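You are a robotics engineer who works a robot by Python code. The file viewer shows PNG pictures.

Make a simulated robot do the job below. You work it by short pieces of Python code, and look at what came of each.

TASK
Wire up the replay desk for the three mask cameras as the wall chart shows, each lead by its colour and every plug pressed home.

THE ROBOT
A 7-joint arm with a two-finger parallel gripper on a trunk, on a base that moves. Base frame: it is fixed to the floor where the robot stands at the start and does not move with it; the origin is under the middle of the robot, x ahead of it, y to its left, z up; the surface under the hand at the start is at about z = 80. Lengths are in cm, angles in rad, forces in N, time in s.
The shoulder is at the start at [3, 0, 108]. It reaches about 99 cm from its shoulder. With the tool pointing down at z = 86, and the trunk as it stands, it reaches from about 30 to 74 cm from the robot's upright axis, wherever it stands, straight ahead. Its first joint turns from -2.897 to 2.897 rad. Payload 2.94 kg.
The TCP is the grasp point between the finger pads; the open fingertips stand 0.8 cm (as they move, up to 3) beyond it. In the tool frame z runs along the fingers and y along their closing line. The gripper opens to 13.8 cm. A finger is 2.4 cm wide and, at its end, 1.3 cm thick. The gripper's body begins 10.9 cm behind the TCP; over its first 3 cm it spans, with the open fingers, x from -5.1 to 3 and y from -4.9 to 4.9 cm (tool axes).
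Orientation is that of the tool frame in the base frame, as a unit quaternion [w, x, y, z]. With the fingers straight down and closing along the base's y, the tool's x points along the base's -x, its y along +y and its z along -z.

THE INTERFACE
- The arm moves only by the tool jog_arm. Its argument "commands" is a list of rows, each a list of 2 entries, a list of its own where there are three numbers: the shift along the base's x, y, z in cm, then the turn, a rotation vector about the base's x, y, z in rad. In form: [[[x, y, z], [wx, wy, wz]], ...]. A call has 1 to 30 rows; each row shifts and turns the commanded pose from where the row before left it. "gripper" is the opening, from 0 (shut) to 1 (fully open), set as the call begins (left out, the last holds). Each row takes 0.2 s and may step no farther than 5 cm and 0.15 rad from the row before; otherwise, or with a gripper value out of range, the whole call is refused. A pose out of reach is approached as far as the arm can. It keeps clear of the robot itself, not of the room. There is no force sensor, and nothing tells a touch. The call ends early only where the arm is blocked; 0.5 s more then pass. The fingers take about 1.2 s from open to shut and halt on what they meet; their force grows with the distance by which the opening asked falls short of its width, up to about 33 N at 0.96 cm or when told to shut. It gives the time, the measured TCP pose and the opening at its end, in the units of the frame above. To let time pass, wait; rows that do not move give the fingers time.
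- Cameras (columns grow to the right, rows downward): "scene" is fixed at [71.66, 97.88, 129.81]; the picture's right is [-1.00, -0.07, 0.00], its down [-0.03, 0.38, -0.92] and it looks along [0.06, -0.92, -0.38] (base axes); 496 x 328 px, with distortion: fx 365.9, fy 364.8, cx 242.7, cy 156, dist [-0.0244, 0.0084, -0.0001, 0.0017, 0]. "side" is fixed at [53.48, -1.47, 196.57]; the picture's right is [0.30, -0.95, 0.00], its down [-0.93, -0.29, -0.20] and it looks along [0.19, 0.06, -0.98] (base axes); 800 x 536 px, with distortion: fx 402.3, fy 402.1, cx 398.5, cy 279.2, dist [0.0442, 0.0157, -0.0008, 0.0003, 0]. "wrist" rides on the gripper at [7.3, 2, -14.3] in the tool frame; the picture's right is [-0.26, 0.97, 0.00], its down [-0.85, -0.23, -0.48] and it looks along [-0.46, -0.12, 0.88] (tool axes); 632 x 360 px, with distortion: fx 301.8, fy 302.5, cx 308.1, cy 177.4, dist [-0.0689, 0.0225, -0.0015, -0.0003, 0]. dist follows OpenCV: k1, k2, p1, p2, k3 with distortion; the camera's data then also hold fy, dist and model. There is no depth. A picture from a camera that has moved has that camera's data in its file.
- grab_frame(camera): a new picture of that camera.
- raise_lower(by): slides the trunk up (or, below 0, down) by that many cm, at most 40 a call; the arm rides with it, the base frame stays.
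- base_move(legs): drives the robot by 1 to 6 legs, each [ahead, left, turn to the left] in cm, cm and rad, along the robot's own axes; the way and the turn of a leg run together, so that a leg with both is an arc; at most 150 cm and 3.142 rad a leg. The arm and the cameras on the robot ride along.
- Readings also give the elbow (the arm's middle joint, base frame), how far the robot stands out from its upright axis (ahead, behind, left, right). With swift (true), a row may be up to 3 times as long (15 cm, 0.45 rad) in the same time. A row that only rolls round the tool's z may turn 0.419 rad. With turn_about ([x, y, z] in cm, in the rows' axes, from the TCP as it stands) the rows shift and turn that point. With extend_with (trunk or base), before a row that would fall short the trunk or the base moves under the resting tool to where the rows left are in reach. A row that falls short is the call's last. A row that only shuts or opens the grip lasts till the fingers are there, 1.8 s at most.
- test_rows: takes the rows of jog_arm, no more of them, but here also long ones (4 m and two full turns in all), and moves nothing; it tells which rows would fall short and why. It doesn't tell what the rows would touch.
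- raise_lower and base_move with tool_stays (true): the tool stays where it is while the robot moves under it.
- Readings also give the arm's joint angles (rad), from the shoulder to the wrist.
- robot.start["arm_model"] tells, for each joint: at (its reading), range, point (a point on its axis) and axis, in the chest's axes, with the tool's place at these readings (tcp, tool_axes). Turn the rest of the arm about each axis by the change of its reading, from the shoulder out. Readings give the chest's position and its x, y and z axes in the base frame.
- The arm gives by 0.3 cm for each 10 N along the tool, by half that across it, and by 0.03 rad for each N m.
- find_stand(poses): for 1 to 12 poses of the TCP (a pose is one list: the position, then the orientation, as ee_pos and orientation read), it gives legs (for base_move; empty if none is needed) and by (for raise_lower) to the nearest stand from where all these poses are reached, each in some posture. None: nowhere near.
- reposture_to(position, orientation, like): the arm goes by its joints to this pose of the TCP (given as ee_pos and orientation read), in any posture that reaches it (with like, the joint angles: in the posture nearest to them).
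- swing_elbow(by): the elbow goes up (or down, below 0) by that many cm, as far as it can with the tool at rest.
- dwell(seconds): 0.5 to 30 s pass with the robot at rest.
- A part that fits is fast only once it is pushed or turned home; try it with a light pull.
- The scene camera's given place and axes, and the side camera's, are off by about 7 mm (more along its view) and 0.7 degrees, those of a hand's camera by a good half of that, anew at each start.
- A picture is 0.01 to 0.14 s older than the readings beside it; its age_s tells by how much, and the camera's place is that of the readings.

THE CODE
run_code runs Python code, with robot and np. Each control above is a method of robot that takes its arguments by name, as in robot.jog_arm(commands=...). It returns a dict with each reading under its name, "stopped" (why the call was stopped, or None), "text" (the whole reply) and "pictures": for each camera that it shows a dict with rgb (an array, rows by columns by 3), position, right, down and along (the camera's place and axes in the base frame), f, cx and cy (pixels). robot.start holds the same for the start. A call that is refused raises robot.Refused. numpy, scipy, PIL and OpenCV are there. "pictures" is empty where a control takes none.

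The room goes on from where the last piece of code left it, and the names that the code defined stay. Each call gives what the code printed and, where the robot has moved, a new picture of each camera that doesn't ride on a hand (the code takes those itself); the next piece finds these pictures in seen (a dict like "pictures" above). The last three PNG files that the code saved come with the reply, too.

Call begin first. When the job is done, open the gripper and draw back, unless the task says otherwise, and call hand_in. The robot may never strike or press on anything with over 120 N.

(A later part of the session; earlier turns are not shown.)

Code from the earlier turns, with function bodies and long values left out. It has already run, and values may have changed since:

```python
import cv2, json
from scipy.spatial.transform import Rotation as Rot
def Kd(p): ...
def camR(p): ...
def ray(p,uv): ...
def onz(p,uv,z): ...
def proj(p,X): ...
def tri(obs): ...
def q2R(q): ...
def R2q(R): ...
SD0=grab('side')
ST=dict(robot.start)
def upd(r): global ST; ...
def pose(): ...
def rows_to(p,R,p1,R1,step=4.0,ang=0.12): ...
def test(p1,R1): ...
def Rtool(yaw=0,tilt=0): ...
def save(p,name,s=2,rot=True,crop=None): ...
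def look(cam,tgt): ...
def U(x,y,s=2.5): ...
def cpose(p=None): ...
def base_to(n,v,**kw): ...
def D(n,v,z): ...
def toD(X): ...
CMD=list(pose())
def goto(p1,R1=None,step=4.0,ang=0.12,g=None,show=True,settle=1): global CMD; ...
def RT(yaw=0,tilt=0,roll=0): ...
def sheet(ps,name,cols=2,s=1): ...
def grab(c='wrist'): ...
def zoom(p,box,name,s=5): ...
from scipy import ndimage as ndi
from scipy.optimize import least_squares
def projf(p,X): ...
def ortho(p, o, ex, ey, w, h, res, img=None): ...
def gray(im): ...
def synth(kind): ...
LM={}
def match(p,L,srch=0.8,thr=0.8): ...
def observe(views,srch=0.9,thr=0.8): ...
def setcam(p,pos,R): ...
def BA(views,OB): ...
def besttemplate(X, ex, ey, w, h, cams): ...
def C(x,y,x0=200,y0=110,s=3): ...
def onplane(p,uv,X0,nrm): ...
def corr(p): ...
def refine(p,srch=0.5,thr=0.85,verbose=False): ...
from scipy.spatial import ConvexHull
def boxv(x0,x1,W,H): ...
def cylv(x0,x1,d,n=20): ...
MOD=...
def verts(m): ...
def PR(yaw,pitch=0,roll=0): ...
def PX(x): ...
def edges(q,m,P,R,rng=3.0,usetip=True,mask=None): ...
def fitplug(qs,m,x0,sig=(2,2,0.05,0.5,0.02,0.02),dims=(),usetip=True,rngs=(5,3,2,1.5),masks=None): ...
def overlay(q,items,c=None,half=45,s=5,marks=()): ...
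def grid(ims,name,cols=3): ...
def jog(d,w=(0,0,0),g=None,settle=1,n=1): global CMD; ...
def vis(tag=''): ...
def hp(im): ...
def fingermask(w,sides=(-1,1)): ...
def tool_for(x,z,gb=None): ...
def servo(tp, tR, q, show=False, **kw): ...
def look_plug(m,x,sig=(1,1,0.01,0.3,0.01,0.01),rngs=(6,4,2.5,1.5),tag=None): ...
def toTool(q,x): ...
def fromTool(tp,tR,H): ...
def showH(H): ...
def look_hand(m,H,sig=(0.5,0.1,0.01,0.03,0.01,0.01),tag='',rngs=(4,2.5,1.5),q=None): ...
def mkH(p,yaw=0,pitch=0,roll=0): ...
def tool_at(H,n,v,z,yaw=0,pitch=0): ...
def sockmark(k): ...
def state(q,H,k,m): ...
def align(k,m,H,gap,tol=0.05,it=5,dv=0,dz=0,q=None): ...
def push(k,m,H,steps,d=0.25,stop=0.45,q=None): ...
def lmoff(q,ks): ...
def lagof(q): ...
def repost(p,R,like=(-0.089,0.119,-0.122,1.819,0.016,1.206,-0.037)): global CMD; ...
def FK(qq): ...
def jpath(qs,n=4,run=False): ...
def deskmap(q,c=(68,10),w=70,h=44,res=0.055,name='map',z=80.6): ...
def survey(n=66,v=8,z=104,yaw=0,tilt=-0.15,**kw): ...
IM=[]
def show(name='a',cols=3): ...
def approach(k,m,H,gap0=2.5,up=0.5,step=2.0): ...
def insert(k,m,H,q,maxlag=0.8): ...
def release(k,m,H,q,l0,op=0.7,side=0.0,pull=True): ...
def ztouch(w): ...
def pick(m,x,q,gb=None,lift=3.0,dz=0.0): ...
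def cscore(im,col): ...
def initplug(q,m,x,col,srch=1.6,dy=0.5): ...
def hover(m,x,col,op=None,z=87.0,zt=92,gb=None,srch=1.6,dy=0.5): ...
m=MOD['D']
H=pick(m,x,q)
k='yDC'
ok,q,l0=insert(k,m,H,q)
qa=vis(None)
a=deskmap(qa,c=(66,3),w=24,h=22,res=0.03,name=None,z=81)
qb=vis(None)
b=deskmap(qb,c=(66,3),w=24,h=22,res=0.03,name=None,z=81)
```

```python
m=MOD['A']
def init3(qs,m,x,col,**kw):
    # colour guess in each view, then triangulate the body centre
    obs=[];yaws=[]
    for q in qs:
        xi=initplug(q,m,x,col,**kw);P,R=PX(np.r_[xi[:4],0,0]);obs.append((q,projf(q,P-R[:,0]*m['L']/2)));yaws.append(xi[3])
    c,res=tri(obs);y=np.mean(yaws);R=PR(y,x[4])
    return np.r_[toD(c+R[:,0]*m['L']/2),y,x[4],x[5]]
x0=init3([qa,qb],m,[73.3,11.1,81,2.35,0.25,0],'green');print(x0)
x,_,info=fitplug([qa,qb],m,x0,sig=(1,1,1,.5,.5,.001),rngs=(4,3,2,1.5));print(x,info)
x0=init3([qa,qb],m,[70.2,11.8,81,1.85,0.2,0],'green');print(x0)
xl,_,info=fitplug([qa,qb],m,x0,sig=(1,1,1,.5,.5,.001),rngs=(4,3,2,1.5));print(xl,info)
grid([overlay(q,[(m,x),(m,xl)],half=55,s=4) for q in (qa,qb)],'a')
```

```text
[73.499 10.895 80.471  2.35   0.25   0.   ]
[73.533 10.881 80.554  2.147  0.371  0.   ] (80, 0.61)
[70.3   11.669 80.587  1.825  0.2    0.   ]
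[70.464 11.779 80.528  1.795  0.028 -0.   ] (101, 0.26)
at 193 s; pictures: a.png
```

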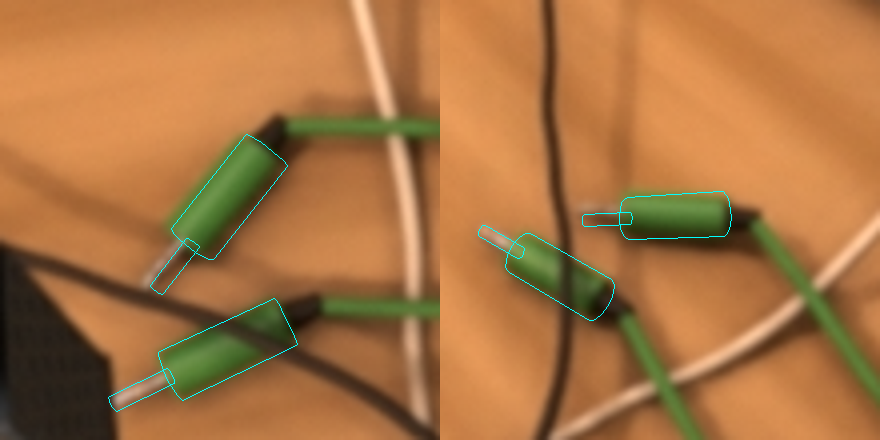

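```python
def edges(q,m,P,R,rng=3.0,usetip=True,mask=None):
    Vb,Vt=verts(m);out=[];col=m.get('col')
    if 'f32' not in q: q['f32']=q['rgb'].astype(np.float32)
    if col and col not in q: q[col]=cscore(q['rgb'],col)*{'black':60,'white':255}.get(col,400)
    ub=projf(q,P+Vb@R.T);hb=ConvexHull(ub)
    ut=projf(q,P+Vt@R.T);ht=ConvexHull(ut)
    us=projf(q,P+cylv(-m['L']-1.0,-m['L'],0.65,8)@R.T);hs=ConvexHull(us)
    ins=lambda h,u,mg:(h.equations[:,:2]@u+h.equations[:,2]).max()<mg
    for part,(u,h) in enumerate([(ub,hb),(ut,ht)][:2 if (usetip and rng<3.1) else 1]):
        rg=rng if part==0 else min(rng,2.0)
        ts=np.arange(-rg-3.5,rg+3.51,0.25)
        vs=h.vertices
        for i,j in zip(vs,np.roll(vs,-1)):
            d=u[j]-u[i];ln=np.linalg.norm(d)
            if ln<1e-6: continue
            nrm=np.array([d[1],-d[0]])/ln
            if m['r'] and ln<4: ss=[0.5] if ln>0.8 else []
            elif ln<4.5: ss=[]
            else: ss=np.linspace(2/ln,1-2/ln,max(1,int((ln-4)/1.5)+1))
            for s in ss:
                c=u[i]+s*d
                if not(8<c[0]<623 and 8<c[1]<351): continue
                if mask is not None and mask[int(round(c[1])),int(round(c[0]))]: continue
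                if part==0 and ins(hs,c,1.5): continue
                if part==1 and ins(hb,c,2.0): continue
                pts=(c+ts[:,None]*nrm).astype(np.float32)
                pr=cv2.remap(q['f32'],pts[None,:,0],pts[None,:,1],cv2.INTER_CUBIC)[0]
                g=np.linalg.norm(ndi.gaussian_filter1d(pr,2.0,axis=0,order=1),axis=1)*4
                gs=g
                if col and part==0:
                    gs=-ndi.gaussian_filter1d(cv2.remap(q[col],pts[None,:,0],pts[None,:,1],cv2.INTER_CUBIC)[0],2.0,order=1)*4
                gw=gs*np.exp(-0.5*(ts/(rg*1.2))**2);gw[abs(ts)>rg]=0
                k=gw.argmax()
                while 0<k<len(g)-1 and (gs[k+1]>gs[k] or gs[k-1]>gs[k]): k+=1 if gs[k+1]>gs[k] else -1
                if k in(0,len(g)-1) or abs(ts[k])>rg or gs[k]<4: continue
                w=min(1,gs[k]/14)
                if gs is not g and col!='black':
                    # half-way point of the colour mix, free of the shadow's brightness
                    k0=k
                    while 0<k<len(g)-1 and (g[k+1]>g[k] or g[k-1]>g[k]): k+=1 if g[k+1]>g[k] else -1
                    if abs(k-k0)>4 or k in(0,len(g)-1): k=k0;g=gs
                elif gs is not g: g=gs
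                t=ts[k]+0.25*0.5*(g[k-1]-g[k+1])/(g[k-1]-2*g[k]+g[k+1]-1e-9)
                out.append((part,i,j,s,c+t*nrm,nrm,w if part==0 else 0.6*w))
    return out
def MC(kind,col): return dict(MOD[kind],col=col)
m=MC('A','green')
x,_,info=fitplug([qa,qb],m,[73.5,10.9,80.5,2.35,0.25,0],sig=(1,1,1,.5,.5,.001),rngs=(5,4,3,2,1.5));print(x,info)
xl,_,info=fitplug([qa,qb],m,xl,sig=(1,1,1,.5,.5,.001),rngs=(4,3,2,1.5));print(xl,info)
grid([overlay(q,[(m,x),(m,xl)],half=55,s=4) for q in (qa,qb)],'a')
print(qa['nlm'],qb['nlm'])
```

```text
[73.589 11.07  80.651  2.26   0.098 -0.   ] (101, 0.19)
[70.455 11.772 80.537  1.803  0.027 -0.   ] (104, 0.25)
4 16
at 193 s; pictures: a.png
```

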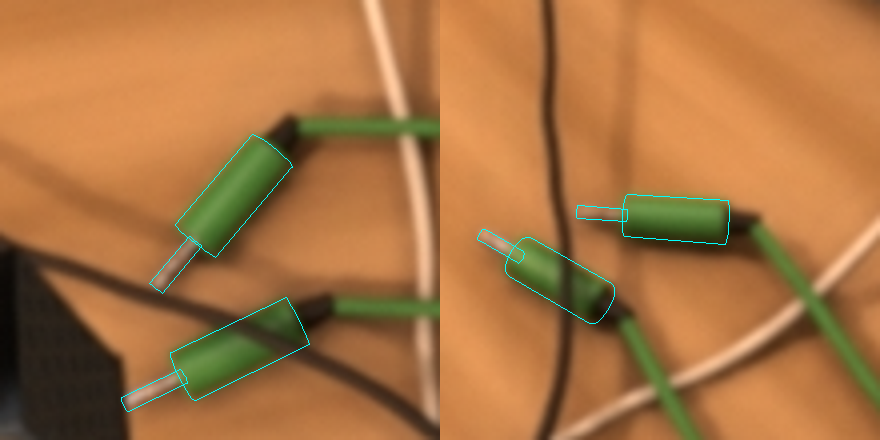

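```python
x[2]=80.61;x[4]=0.08
q,x=hover(m,x,'green',op=2.2,srch=0.6,dy=0.15)
H=pick(m,x,q,lift=4)
goto(D(75,6,89),RT(1.0),step=2,ang=0.1,show=False)
k='SND';q,H6=approach(k,m,H)
show()
```

```text
high plug [73.817 11.017 80.61   2.248  0.08  -0.   ] (58, 0.22)
hover plug [73.498 11.071 80.61   2.282  0.08  -0.   ] (46, 0.23) lm 11 q [0.312, 0.766, 0.44, 1.499, -0.372, 0.958, -2.005]
low [73.557 11.044 80.61   2.279  0.08  -0.   ] (59, 0.2)
down [73.589 11.072 80.61   2.261  0.08  -0.   ] (60, 0.22) lm 9 z 82.85 lag [ 0.383 -0.196  0.049] in hand [-1.941 -0.091  2.239] ypr [-0.021  0.08   0.001]
closed w 1.17 in hand [-1.921  0.035  2.155] ypr [-0.005  0.08   0.   ]
plug [73.422 11.096 84.641  2.315  0.081 -0.   ] (25, 0.49) in hand [-2.102  0.048  2.155] ypr [0.034 0.08  0.   ]
plug [82.553  2.76  83.676  0.037 -0.004  0.   ] (28, 0.31) in hand [-1.974  0.096  2.144] ypr [0.035 0.08  0.003]
  tip [-2.589  0.182  0.279] ang [-0.003 -0.004  0.   ] lm 16
  tip [-0.452  0.033 -0.232] ang [-0.001  0.003  0.   ] lm 13
  tip [-0.477  0.034  0.032] ang [-0.001  0.001 -0.   ] lm 14
at 209 s; pictures: scene, side, a.png
```

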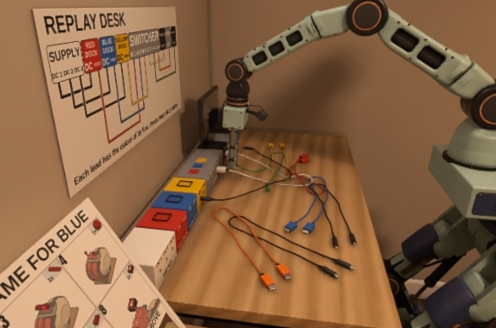

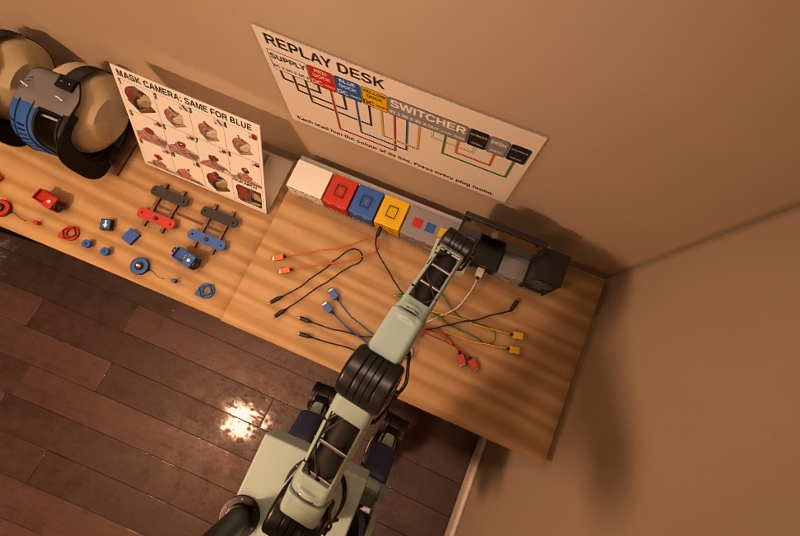

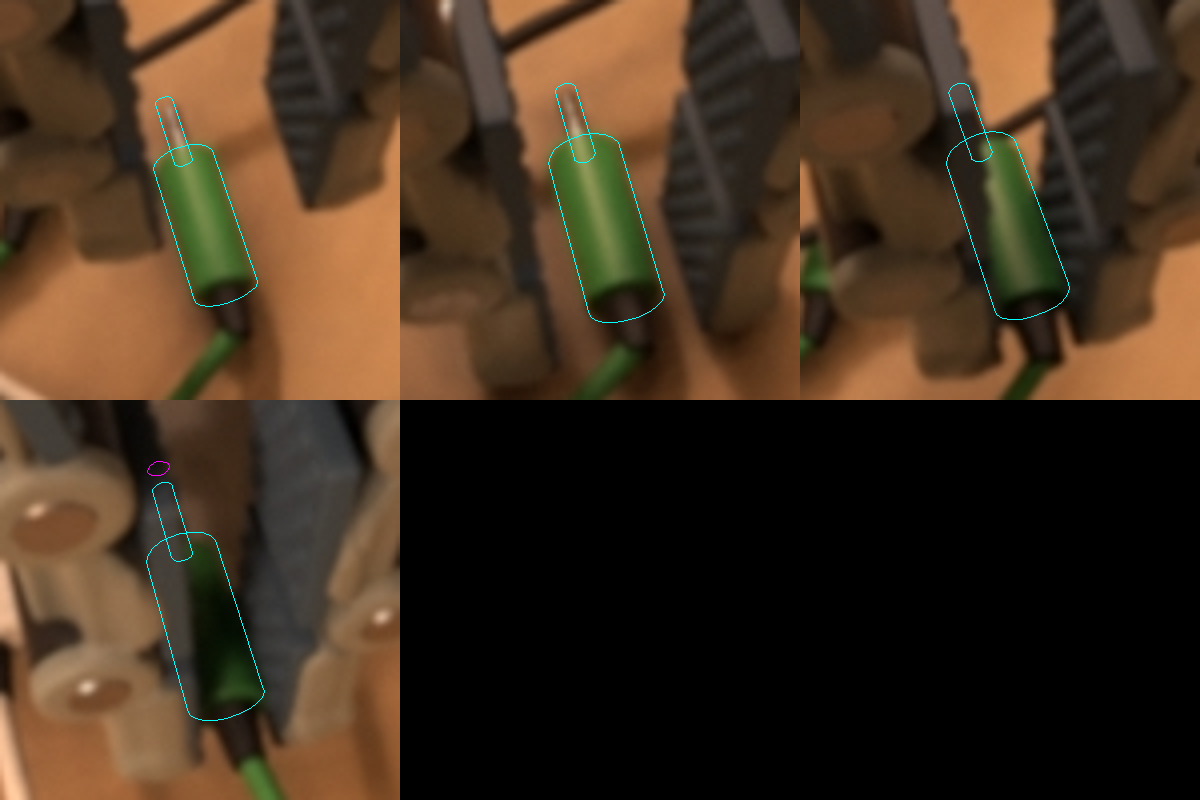

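```python
H=mkH([-1.96,0.04,2.15],0.0,0.08,0)
q=align(k,m,H,0.35,tol=0.06,it=3)
ok,q,l0=insert(k,m,H,q)
if ok: xs=release(k,m,H,q,l0,op=0.6)
show()
```

```text
tip [-0.619  0.046  0.026] ang [ 0.004  0.    -0.   ] lm 14
  tip [-0.297 -0.052  0.098] ang [ 0.004  0.001 -0.001] lm 14
  tip [-0.332  0.036  0.07 ] ang [ 0.004  0.001 -0.   ] lm 14
(-0.11 -0.02 0.08|0.03) (0.06 0.00 0.04|0.10) (0.32 0.00 0.03|0.10) (0.42 0.00 0.02|0.24) (0.73 0.00 0.02|0.18) (0.83 0.01 0.02|0.33) (0.96 0.01 0.01|0.44) (1.05 0.01 0.01|0.60) (1.27 0.01 0.00|0.63) (1.44 0.01 -0.01|0.60) (1.44 0.01 -0.01|0.74) lm 12 ok True
plug [86.742  2.624 83.422  0.054  0.018  0.   ] (26, 0.44) in hand [-1.987  0.141  2.152] ypr [0.051 0.08  0.003]
pull: depth 1.448 -> 1.449 lag -0.19
seated SND [ 0.048  0.053  0.     0.022 -0.     0.   ] (25, 0.15)
at 220 s; pictures: scene, side, a.png
```

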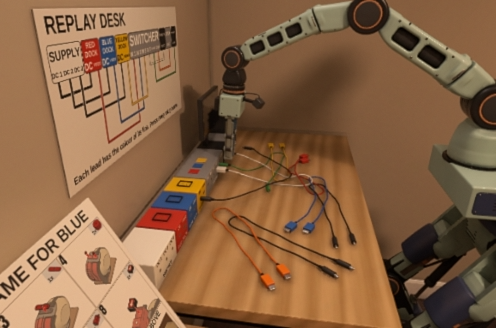

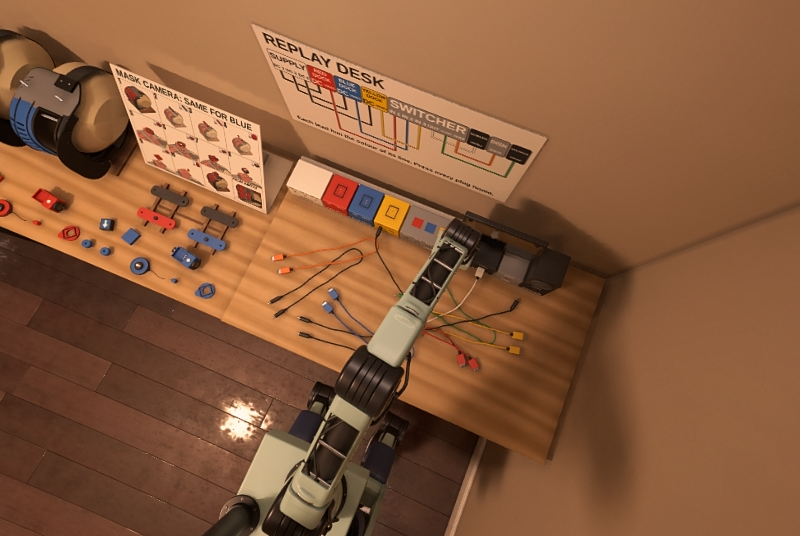

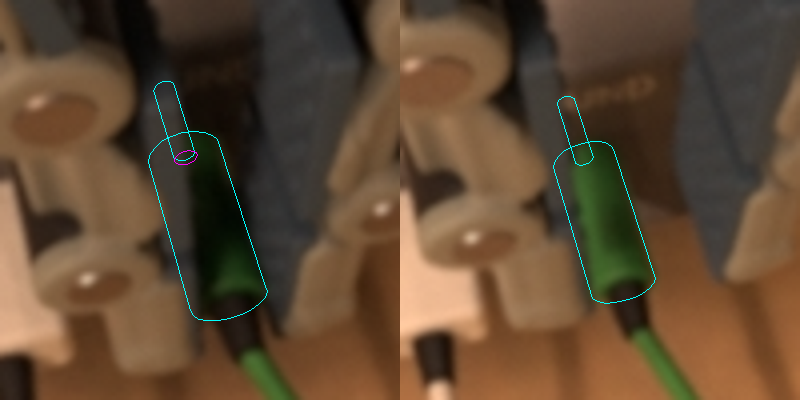

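```python
goto(D(79,2,93),show=False)
m=MC('D','black')
q,x=hover(m,[82.4,-20.5,80.59,-0.2,0,0],'black',op=2.2)
H=pick(m,x,q,lift=4)
goto(D(75,-14,95),RT(-0.2),step=2,show=False)
goto(D(72,5,99),RT(0.3),step=2,show=False)
goto(D(72,20,97),RT(0.6),step=1.5,show=False)
show()
def sidemap(c=(68,10),w=90,h=48,res=0.08,name='map'):
    p=grab('side');p=setcam(p,SDpos,SDR);return deskmap(p,c,w,h,res,name)
# side camera: correct its pose from known points
kp=[(LM['qr']['X'],(835/2,446/2)),(LM['qb']['X'],(860/2,456/2)),(LM['qy']['X'],(886/2,466/2)),(D(78.7,6.2,81),(853/2,552/2)),(D(78.5,2.05,81),(879/2,565/2)),(D(71.2,10.9,80.6),(803/2,587/2)),(D(67.1,10.9,80.6),(793/2,613/2)),(D(78.4,-10.9,80.6),(961/2,600/2)),(D(77.1,-14.8,80.6),(985/2,619/2))]
Xk=np.array([a for a,b in kp]);uk=np.array([b for a,b in kp])-0.25
R0_=Rot.from_matrix(camR(SD0)).as_matrix()
f=lambda x:np.r_[((projf(setcam(SD0,SD0['position']+x[:3],Rot.from_rotvec(x[3:]).as_matrix()@R0_),Xk)-uk)/0.4).ravel(),x[:3]/0.7,x[3:]/0.012]
s=least_squares(f,np.zeros(6));SDpos=SD0['position']+s.x[:3];SDR=Rot.from_rotvec(s.x[3:]).as_matrix()@R0_;print(s.x,abs(s.fun[:18]).max()*0.4)
sidemap()
```

```text
high plug [ 82.942 -20.853  80.59   -0.34    0.     -0.   ] (37, 0.4)
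hover plug [ 83.124 -21.024  80.59   -0.384   0.     -0.   ] (33, 0.32) lm 6 q [0.435, 1.215, -0.12, 0.541, 0.119, 1.386, -0.155]
low [ 83.012 -21.03   80.59   -0.399   0.     -0.   ] (33, 0.56)
down [ 82.832 -21.001  80.59   -0.394   0.     -0.   ] (39, 0.35) lm 4 z 82.8 lag [ 0.162 -0.094  0.061] in hand [-1.776 -0.047  2.211] ypr [0.006 0.    0.002]
closed w 1.15 in hand [-1.809  0.035  2.154] ypr [-0.005  0.     0.   ]
plug [ 82.537 -20.733  84.496  -0.386   0.001  -0.002] (27, 0.18) in hand [-1.501  0.037  2.154] ypr [ 0.013  0.    -0.   ]
[-0.189 -0.006  0.013  0.003  0.005  0.001] 0.6231612634915109
at 236 s; pictures: scene, side, a.png, map.png
```

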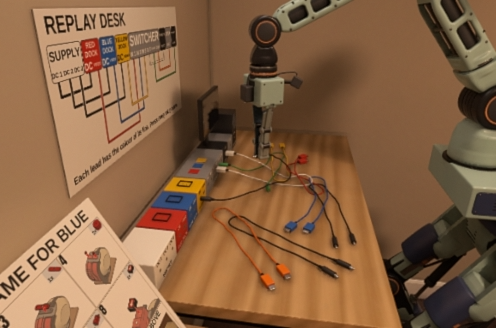

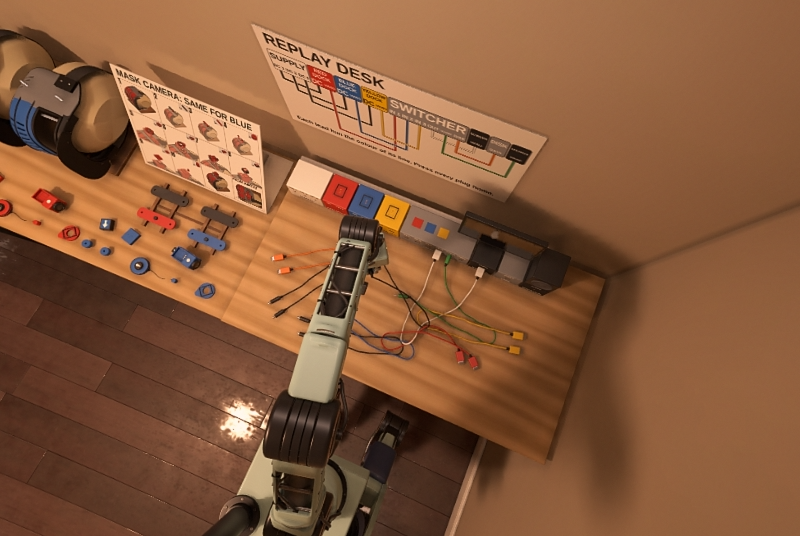

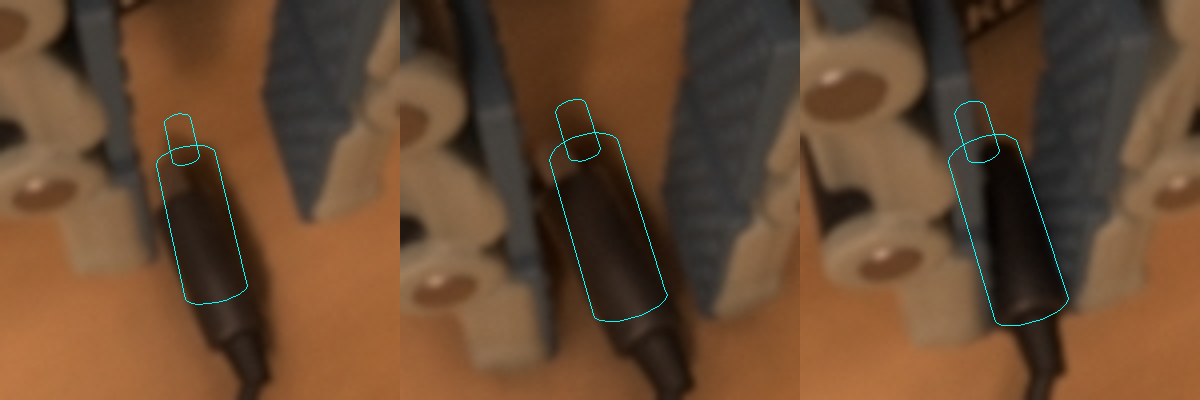

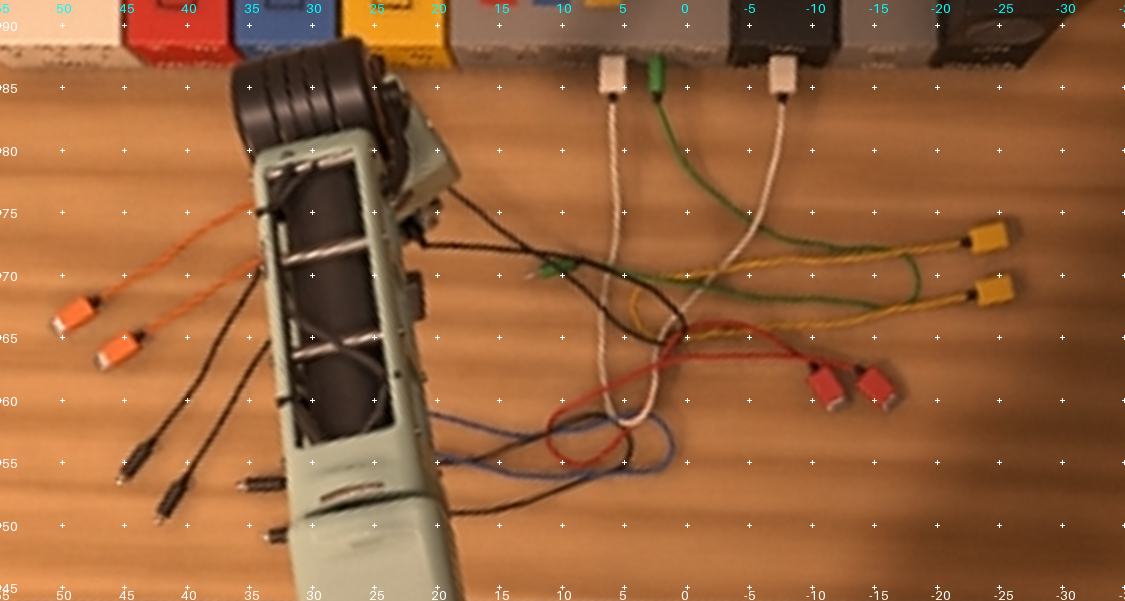

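```python
def rebase(v,n=16.0,stay=True):
    global CMD
    if stay: base_to(n,v,tool_stays=True)
    else: base_to(n,v)
    CMD=list(pose())
rebase(34)
goto(D(74,30,95),RT(0.6),step=1.0,show=False)
a=sidemap(c=(68,15),w=80,h=44,res=0.09,name=None)
goto(D(78,44,91),RT(0.5),step=1.0,show=False)
b=sidemap(c=(68,15),w=80,h=44,res=0.09,name=None)
grid([a,b],'map',1)
```

```text
base n,v,h 16.12284291192217 33.836170534466234 -0.093
at 248 s; pictures: scene, side, map.png
```

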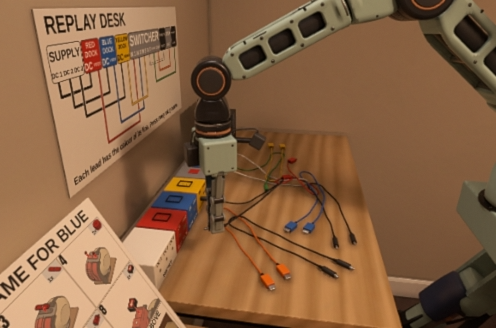

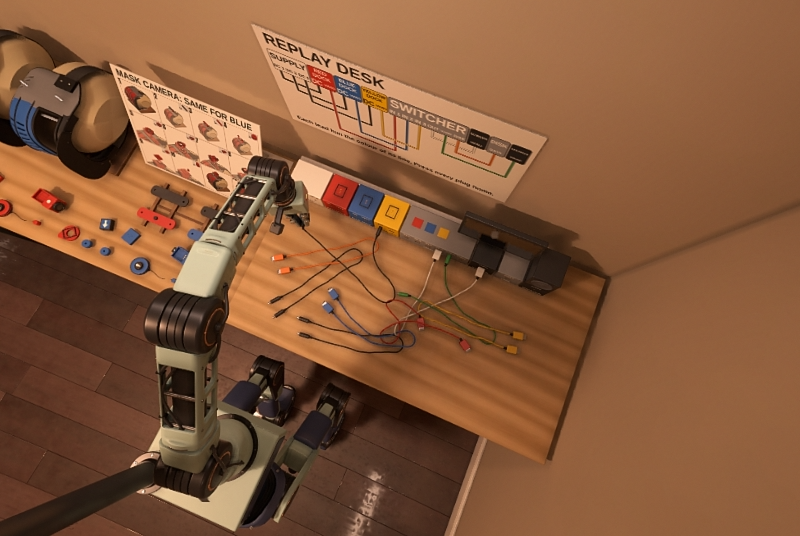

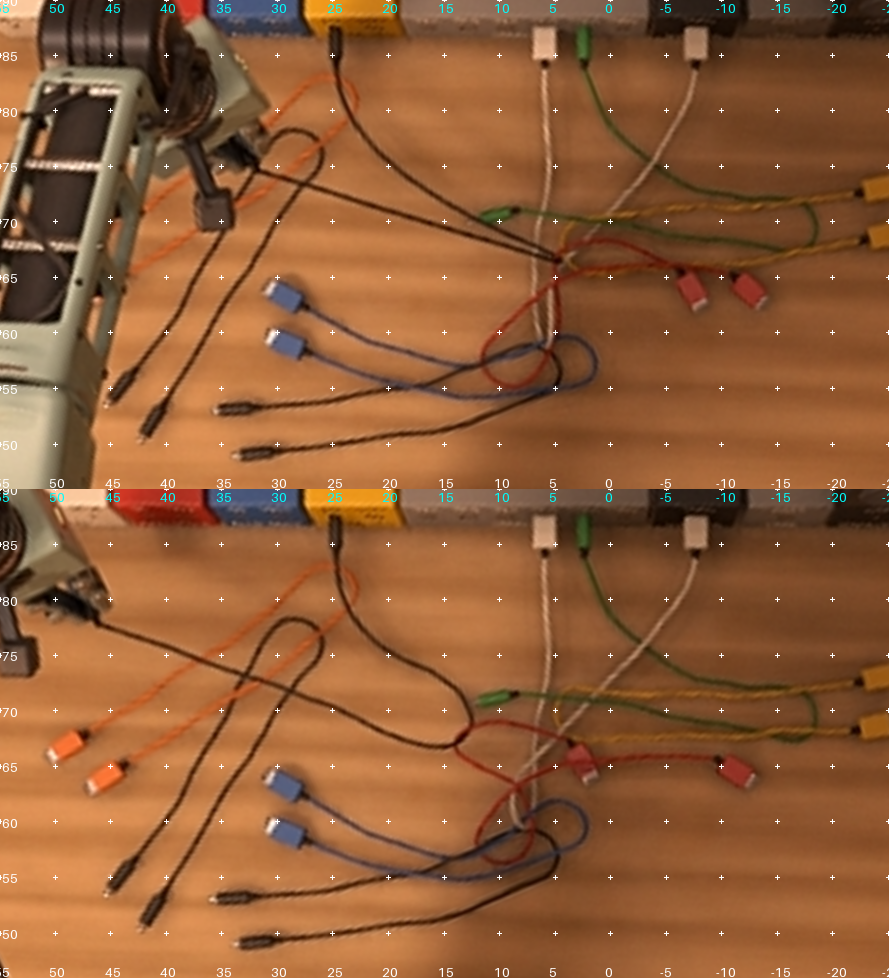

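```python
m=MOD['D'];k='DC3'
q,H6=approach(k,m,H)
if abs(H6[0][0]-H[0][0])>0.06:
    H=mkH([H6[0][0],0.035,H[0][2]],-0.005,0,0);q=align(k,m,H,0.4,tol=0.06,it=3)
ok,q,l0=insert(k,m,H,q)
if ok: xs=release(k,m,H,q,l0)
show()
```

```text
plug [83.036 45.527 83.895  0.021 -0.007 -0.001] (30, 0.11) in hand [-1.361  0.03   2.153] ypr [0.018 0.    0.   ]
  tip [-2.624  0.017  0.497] ang [-0.003 -0.007 -0.001] lm 12
  tip [-0.485 -0.007 -0.118] ang [-0.001  0.003 -0.001] lm 8
  tip [-0.489 -0.006 -0.012] ang [-0.001  0.004 -0.001] lm 8
  tip [-0.629 -0.006 -0.011] ang [-0.001  0.004 -0.001] lm 8
  tip [-0.418  0.021 -0.045] ang [-0.001  0.005 -0.003] lm 8
(-0.09 0.00 0.01|-0.08) (0.03 0.00 0.01|0.05) (0.18 0.01 0.01|0.15) (0.29 0.01 0.02|0.28) (0.43 0.00 0.01|0.38) (0.75 0.01 0.00|0.31) (0.85 0.01 0.01|0.36) (0.85 0.01 0.01|0.51) lm 8 ok True
plug [86.662 45.569 83.425  0.046  0.016  0.003] (31, 0.16) in hand [-1.371  0.083  2.154] ypr [ 0.038  0.    -0.001]
pull: depth 0.856 -> 0.857 lag -0.19
seated DC3 [ 0.042  0.034 -0.     0.025  0.     0.   ] (30, 0.07)
at 260 s; pictures: scene, side, a.png
```

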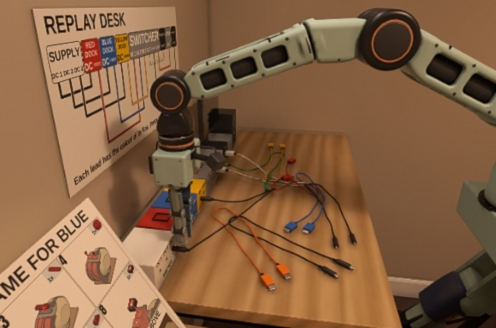

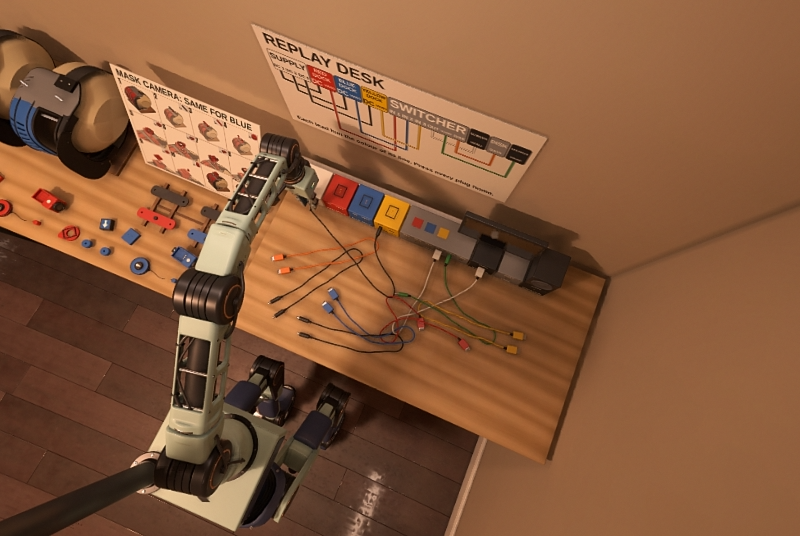

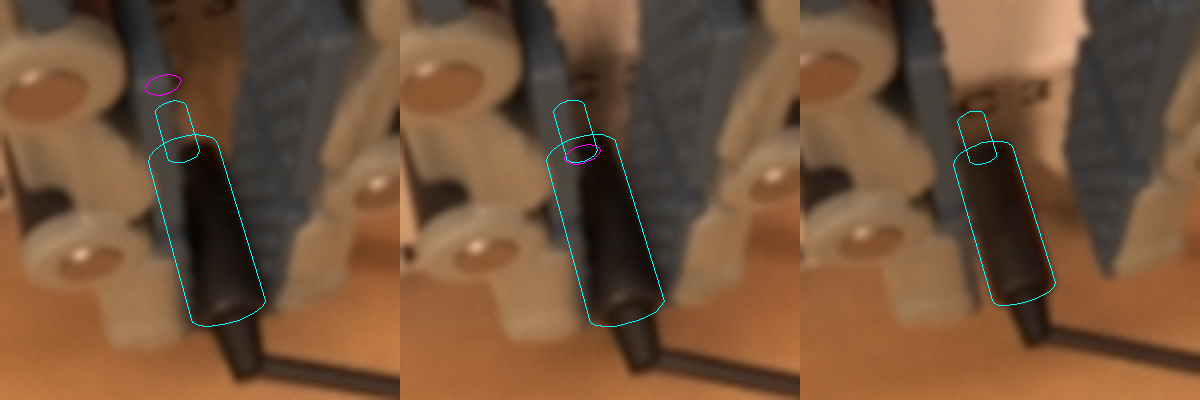

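```python
goto(D(78,42,95),show=False)
goto(D(68,10,93),RT(0,-0.1),g=1,show=False,settle=2);qa=vis(None)
a=deskmap(qa,c=(66,6),w=26,h=22,res=0.035,name=None,z=81)
goto(D(66,6,93),RT(-1.3,0.2),show=False,settle=2);qb=vis(None)
b=deskmap(qb,c=(66,6),w=26,h=22,res=0.035,name=None,z=81)
grid([a,b],'a');print(qa['nlm'],qb['nlm'],ST['joint angles'])
```

```text
14 9 [0.133, 0.557, -0.463, 1.691, 0.126, 0.803, 0.719]
at 266 s; pictures: scene, side, a.png
```

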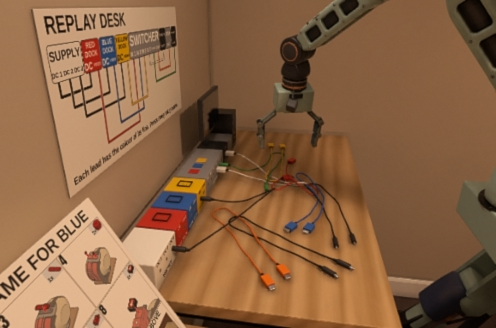

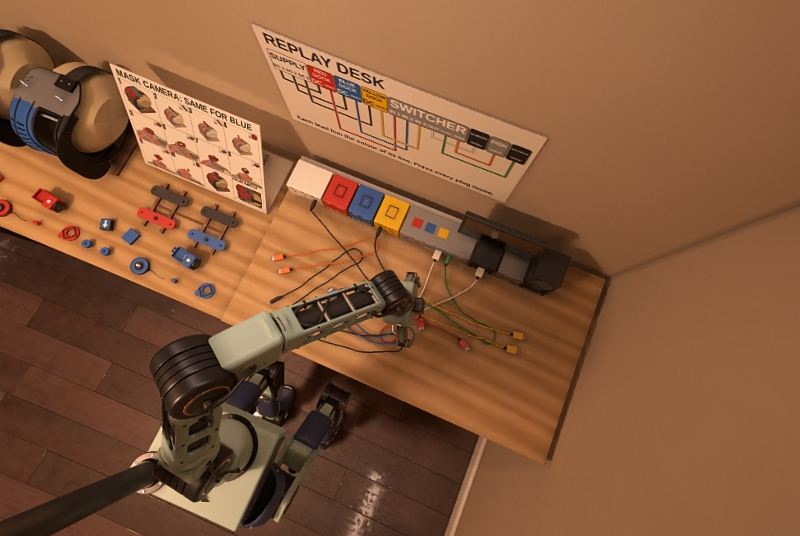

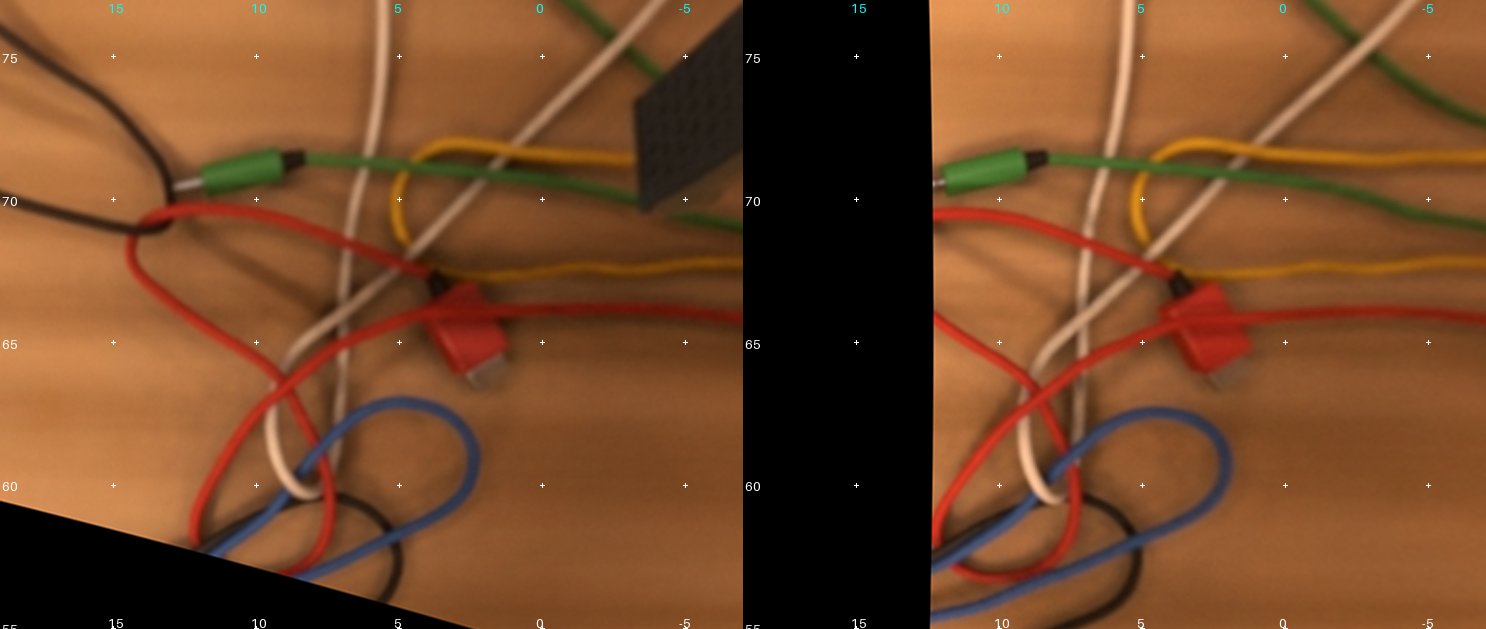

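```python
goto(D(66,6,97),RT(-1.3,0),show=False)
rebase(18)
def place(m,H,n,v,yaw,op=None,zt=None,step=2):
    t,R=tool_at(H,n,v,80+m['H']/2+0.06,yaw)
    goto(np.r_[t[:2],CMD[0][2] if zt is None else zt],R,step=step,ang=0.1,show=False,settle=0)
    goto(t+[0,0,0.1],R,step=1.5,show=False,settle=2)
    jog((0,0,0),g=(ST['width']+1.0)/13.8,settle=3);jog((0,0,8),n=4)
m=MC('V','red')
q,x=hover(m,[64.0,-12.6,80.55,-2.1,0,0],'red',srch=2.0,dy=0.7)
show()
```

```text
base n,v,h 16.152844313784986 17.8627551227302 -0.091
high plug [ 64.224 -11.97   80.55   -2.052  -0.      0.   ] (70, 0.18)
hover plug [ 64.181 -11.933  80.55   -2.047  -0.      0.   ] (76, 0.27) lm 0 q [0.22, 0.726, -0.487, 1.599, 0.394, 0.922, 1.211]
at 274 s; pictures: scene, side, a.png
```

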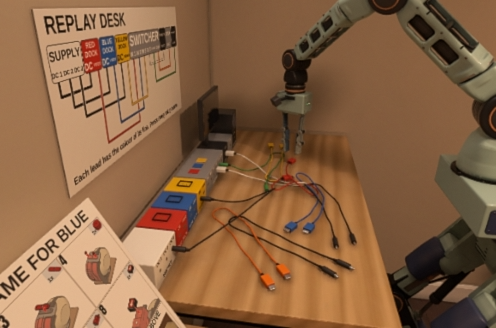

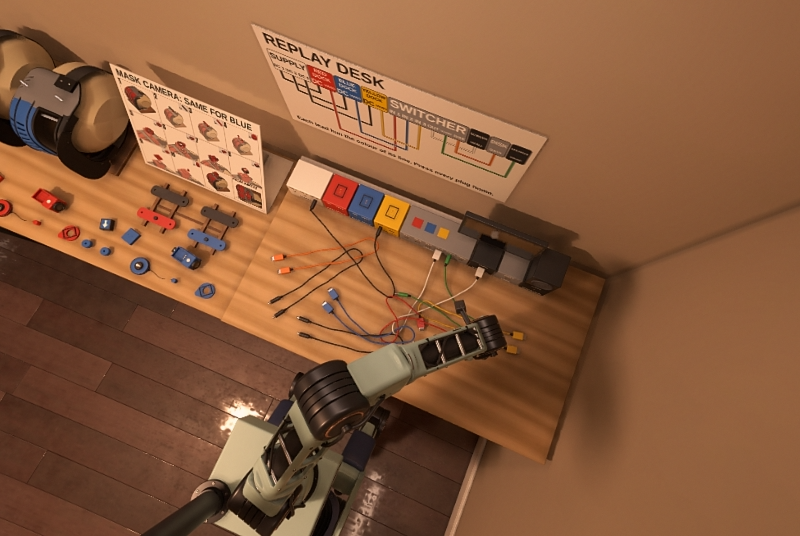

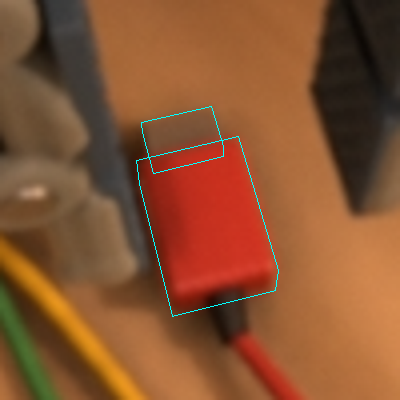

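```python
jog((0,0,0),g=2.8/13.8,settle=2)
H=pick(m,x,q,dz=0.15,lift=5,gb=1.5)
place(m,H,54,-9.5,-1.9)
IM.clear()
goto(D(66,6,94),RT(-1.3,0.2),g=1,show=False,settle=2);qb=vis(None)
b=deskmap(qb,c=(66,4),w=20,h=20,res=0.035,name=None,z=81)
goto(D(68,6,93),RT(0,-0.1),show=False,settle=2);qa=vis(None)
a=deskmap(qa,c=(66,4),w=20,h=20,res=0.035,name=None,z=81)
grid([a,b],'a');print(qa['nlm'],qb['nlm'],ST['joint angles'])
```

```text
low [ 64.165 -11.872  80.549  -2.069  -0.001  -0.002] (88, 0.57)
down [ 64.09  -11.807  80.549  -2.073  -0.      0.001] (79, 0.44) lm 0 z 82.95 lag [-0.073  0.026  0.027] in hand [-1.605  0.076  2.401] ypr [-0.003 -0.001 -0.002]
closed w 1.99 in hand [-1.603  0.035  2.402] ypr [-0.005 -0.    -0.   ]
plug [ 63.88  -11.729  85.525  -2.039   0.001   0.004] (47, 0.23) in hand [-1.564 -0.014  2.402] ypr [0.032 0.    0.   ]
16 8 [0.194, 0.564, -0.066, 1.59, 0.009, 1.087, -0.25]
at 290 s; pictures: scene, side, a.png
```

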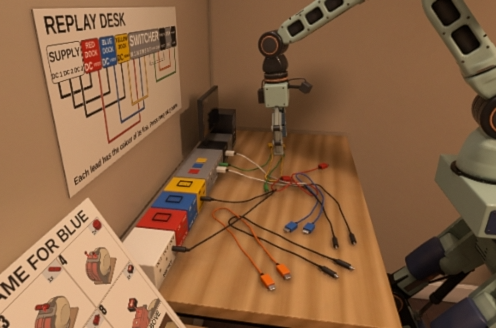

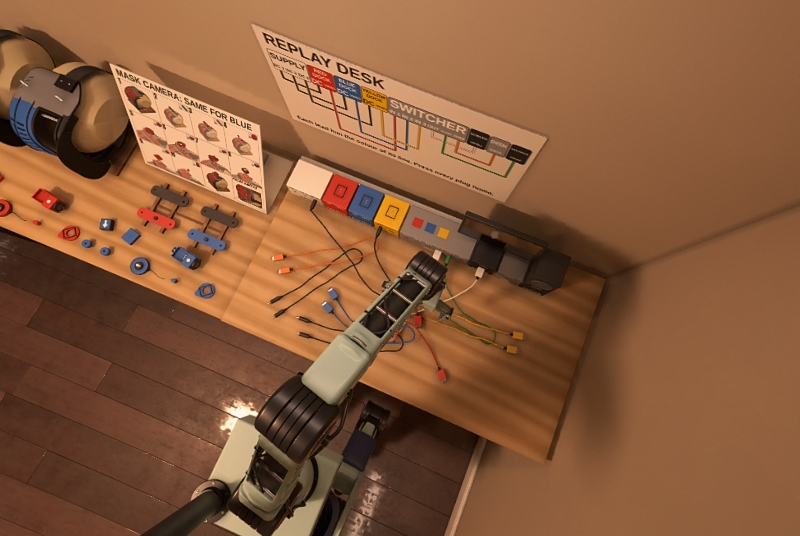

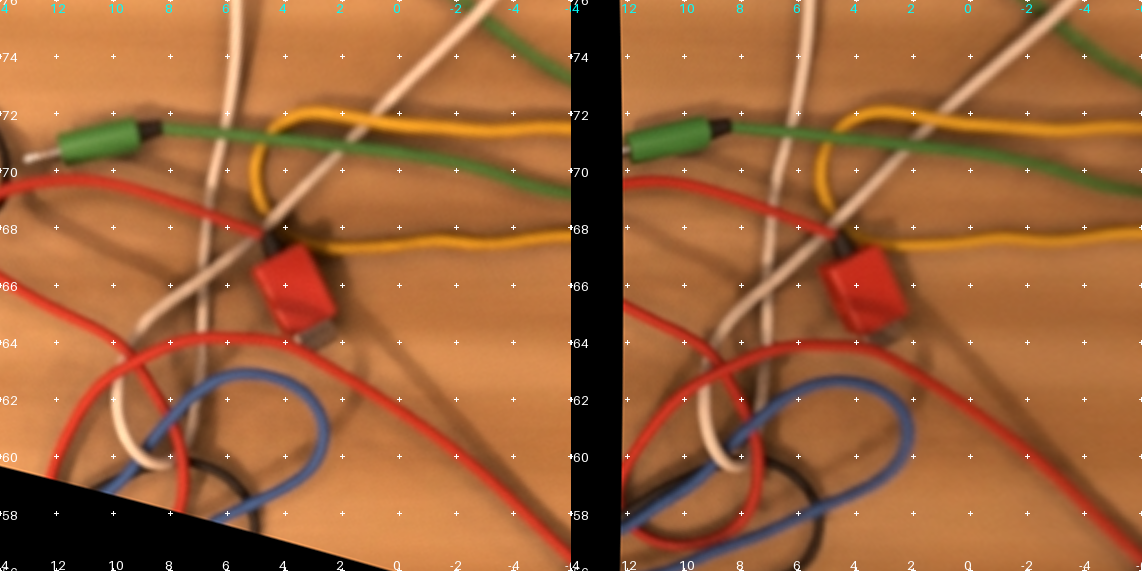

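```python
goto(D(66,3.5,92),RT(-2.65,0.0),g=5.5/13.8,show=False,settle=2);qc=vis(None);print(qc['nlm'],ST['joint angles'])
best=[]
for ro in (-0.5,0,0.5):
  for pi_ in (0,0.25):
    x0=init3([qa,qb],m,[64.7,3.0,80.9,-2.65,pi_,ro],'red')
    x,_,info=fitplug([qa,qb,qc],m,x0,sig=(1,1,1,.5,.5,.5),rngs=(5,4,3,2,1.5),usetip=False);print(x,info);best.append((info[1]/info[0],x))
x=min(best,key=lambda t:t[0])[1]
grid([overlay(q,[(m,x)],half=45,s=5) for q in (qa,qb,qc)]+[overlay(q,[],c=projf(q,D(*x[:3])),half=45,s=5) for q in (qa,qb,qc)],'a')
```

```text
0 [-0.176, 0.56, -0.651, 1.759, 0.401, 0.958, 2.025]
[64.634  3.013 80.629 -2.703 -0.008 -0.383] (155, 0.31)
[64.662  3.01  80.55  -2.686  0.08  -0.361] (153, 0.31)
[64.646  2.98  80.578 -2.688 -0.034  0.071] (148, 0.52)
[64.715  2.973 80.334 -2.652  0.184  0.072] (159, 0.6)
[64.651  3.028 80.727 -2.704 -0.059  0.597] (155, 0.38)
[64.653  2.982 80.613 -2.667  0.052  0.589] (149, 0.29)
at 295 s; pictures: scene, side, a.png
```

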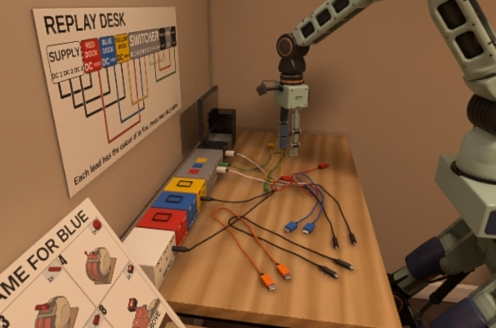

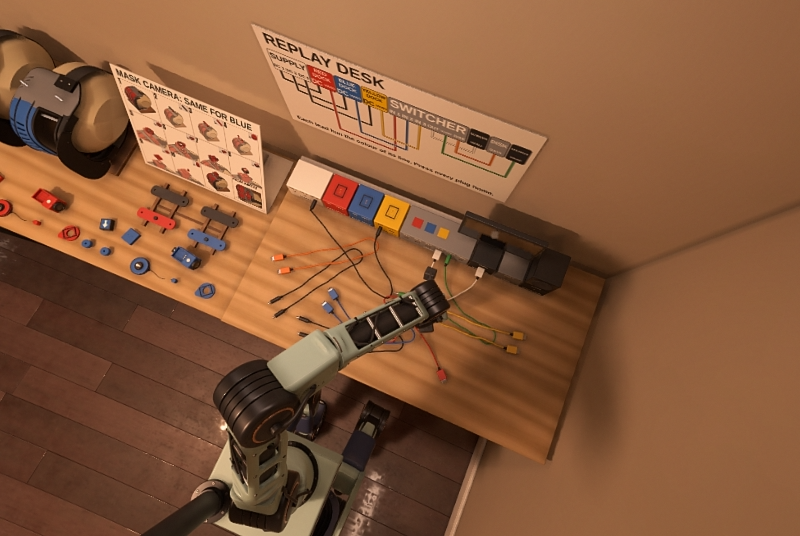

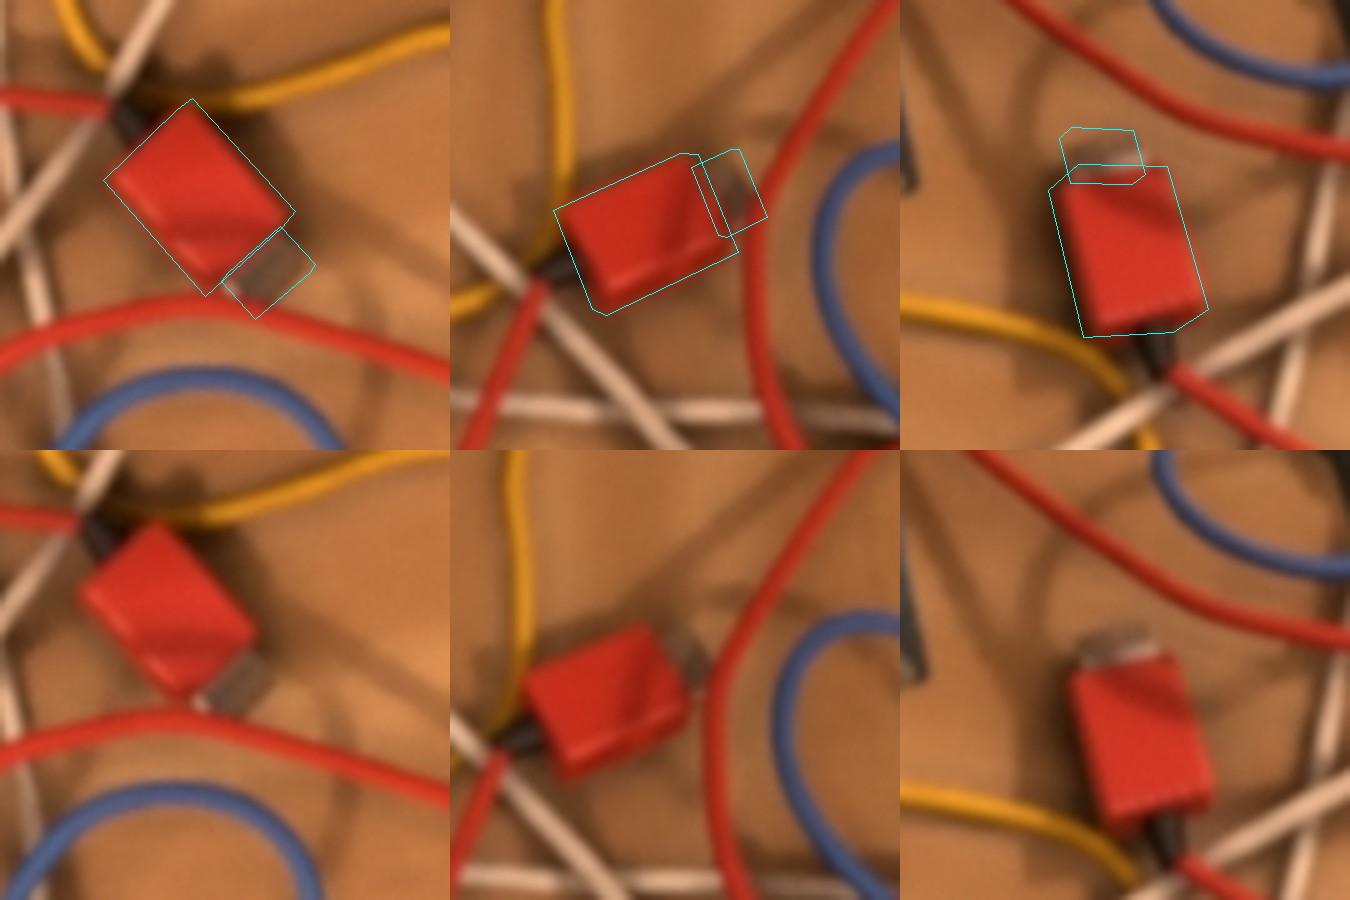

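```python
def grab_rough(m,x,op,dz,gb=1.6,lift=5):
    t,R=tool_for(x,ztouch(op)+dz+3,gb);goto(np.r_[t[:2],CMD[0][2]],R,g=op/13.8,show=False,settle=0);goto(t,R,show=False,settle=2)
    q=vis(None);IM.append(overlay(q,[(m,x)],half=50,s=4))
    t,R=tool_for(x,ztouch(op)+dz,gb);servo(t,R,q,step=0.8,settle=2)
    q=vis('down');IM.append(overlay(q,[(m,x)],half=50,s=4))
    jog((0,0,0),g=0,settle=3);print('w',ST['width'])
    q=vis(None);H=toTool(q,x)
    jog((0,0,lift),n=int(lift));q=vis(None);IM.append(overlay(q,[],c=projf(q,q['tp']+q['tR']@[-1,0,2.2]),half=70,s=3))
    return mkH([H[0][0],0.035,H[0][2]],0,x[4],0)
x=np.array([64.68,2.99,80.6,-2.68,0.2,0])
H=grab_rough(m,x,2.8,0.5)
show()
```

```text
down cmd [65.966  3.793 83.216] vis-cmd [-0.168 -0.001  0.131] ee-vis [0.17 0.02 0.01] rot [-3.8  3.1  3.3] lm 0 w 2.81
w 2.07
at 301 s; pictures: scene, side, a.png
```

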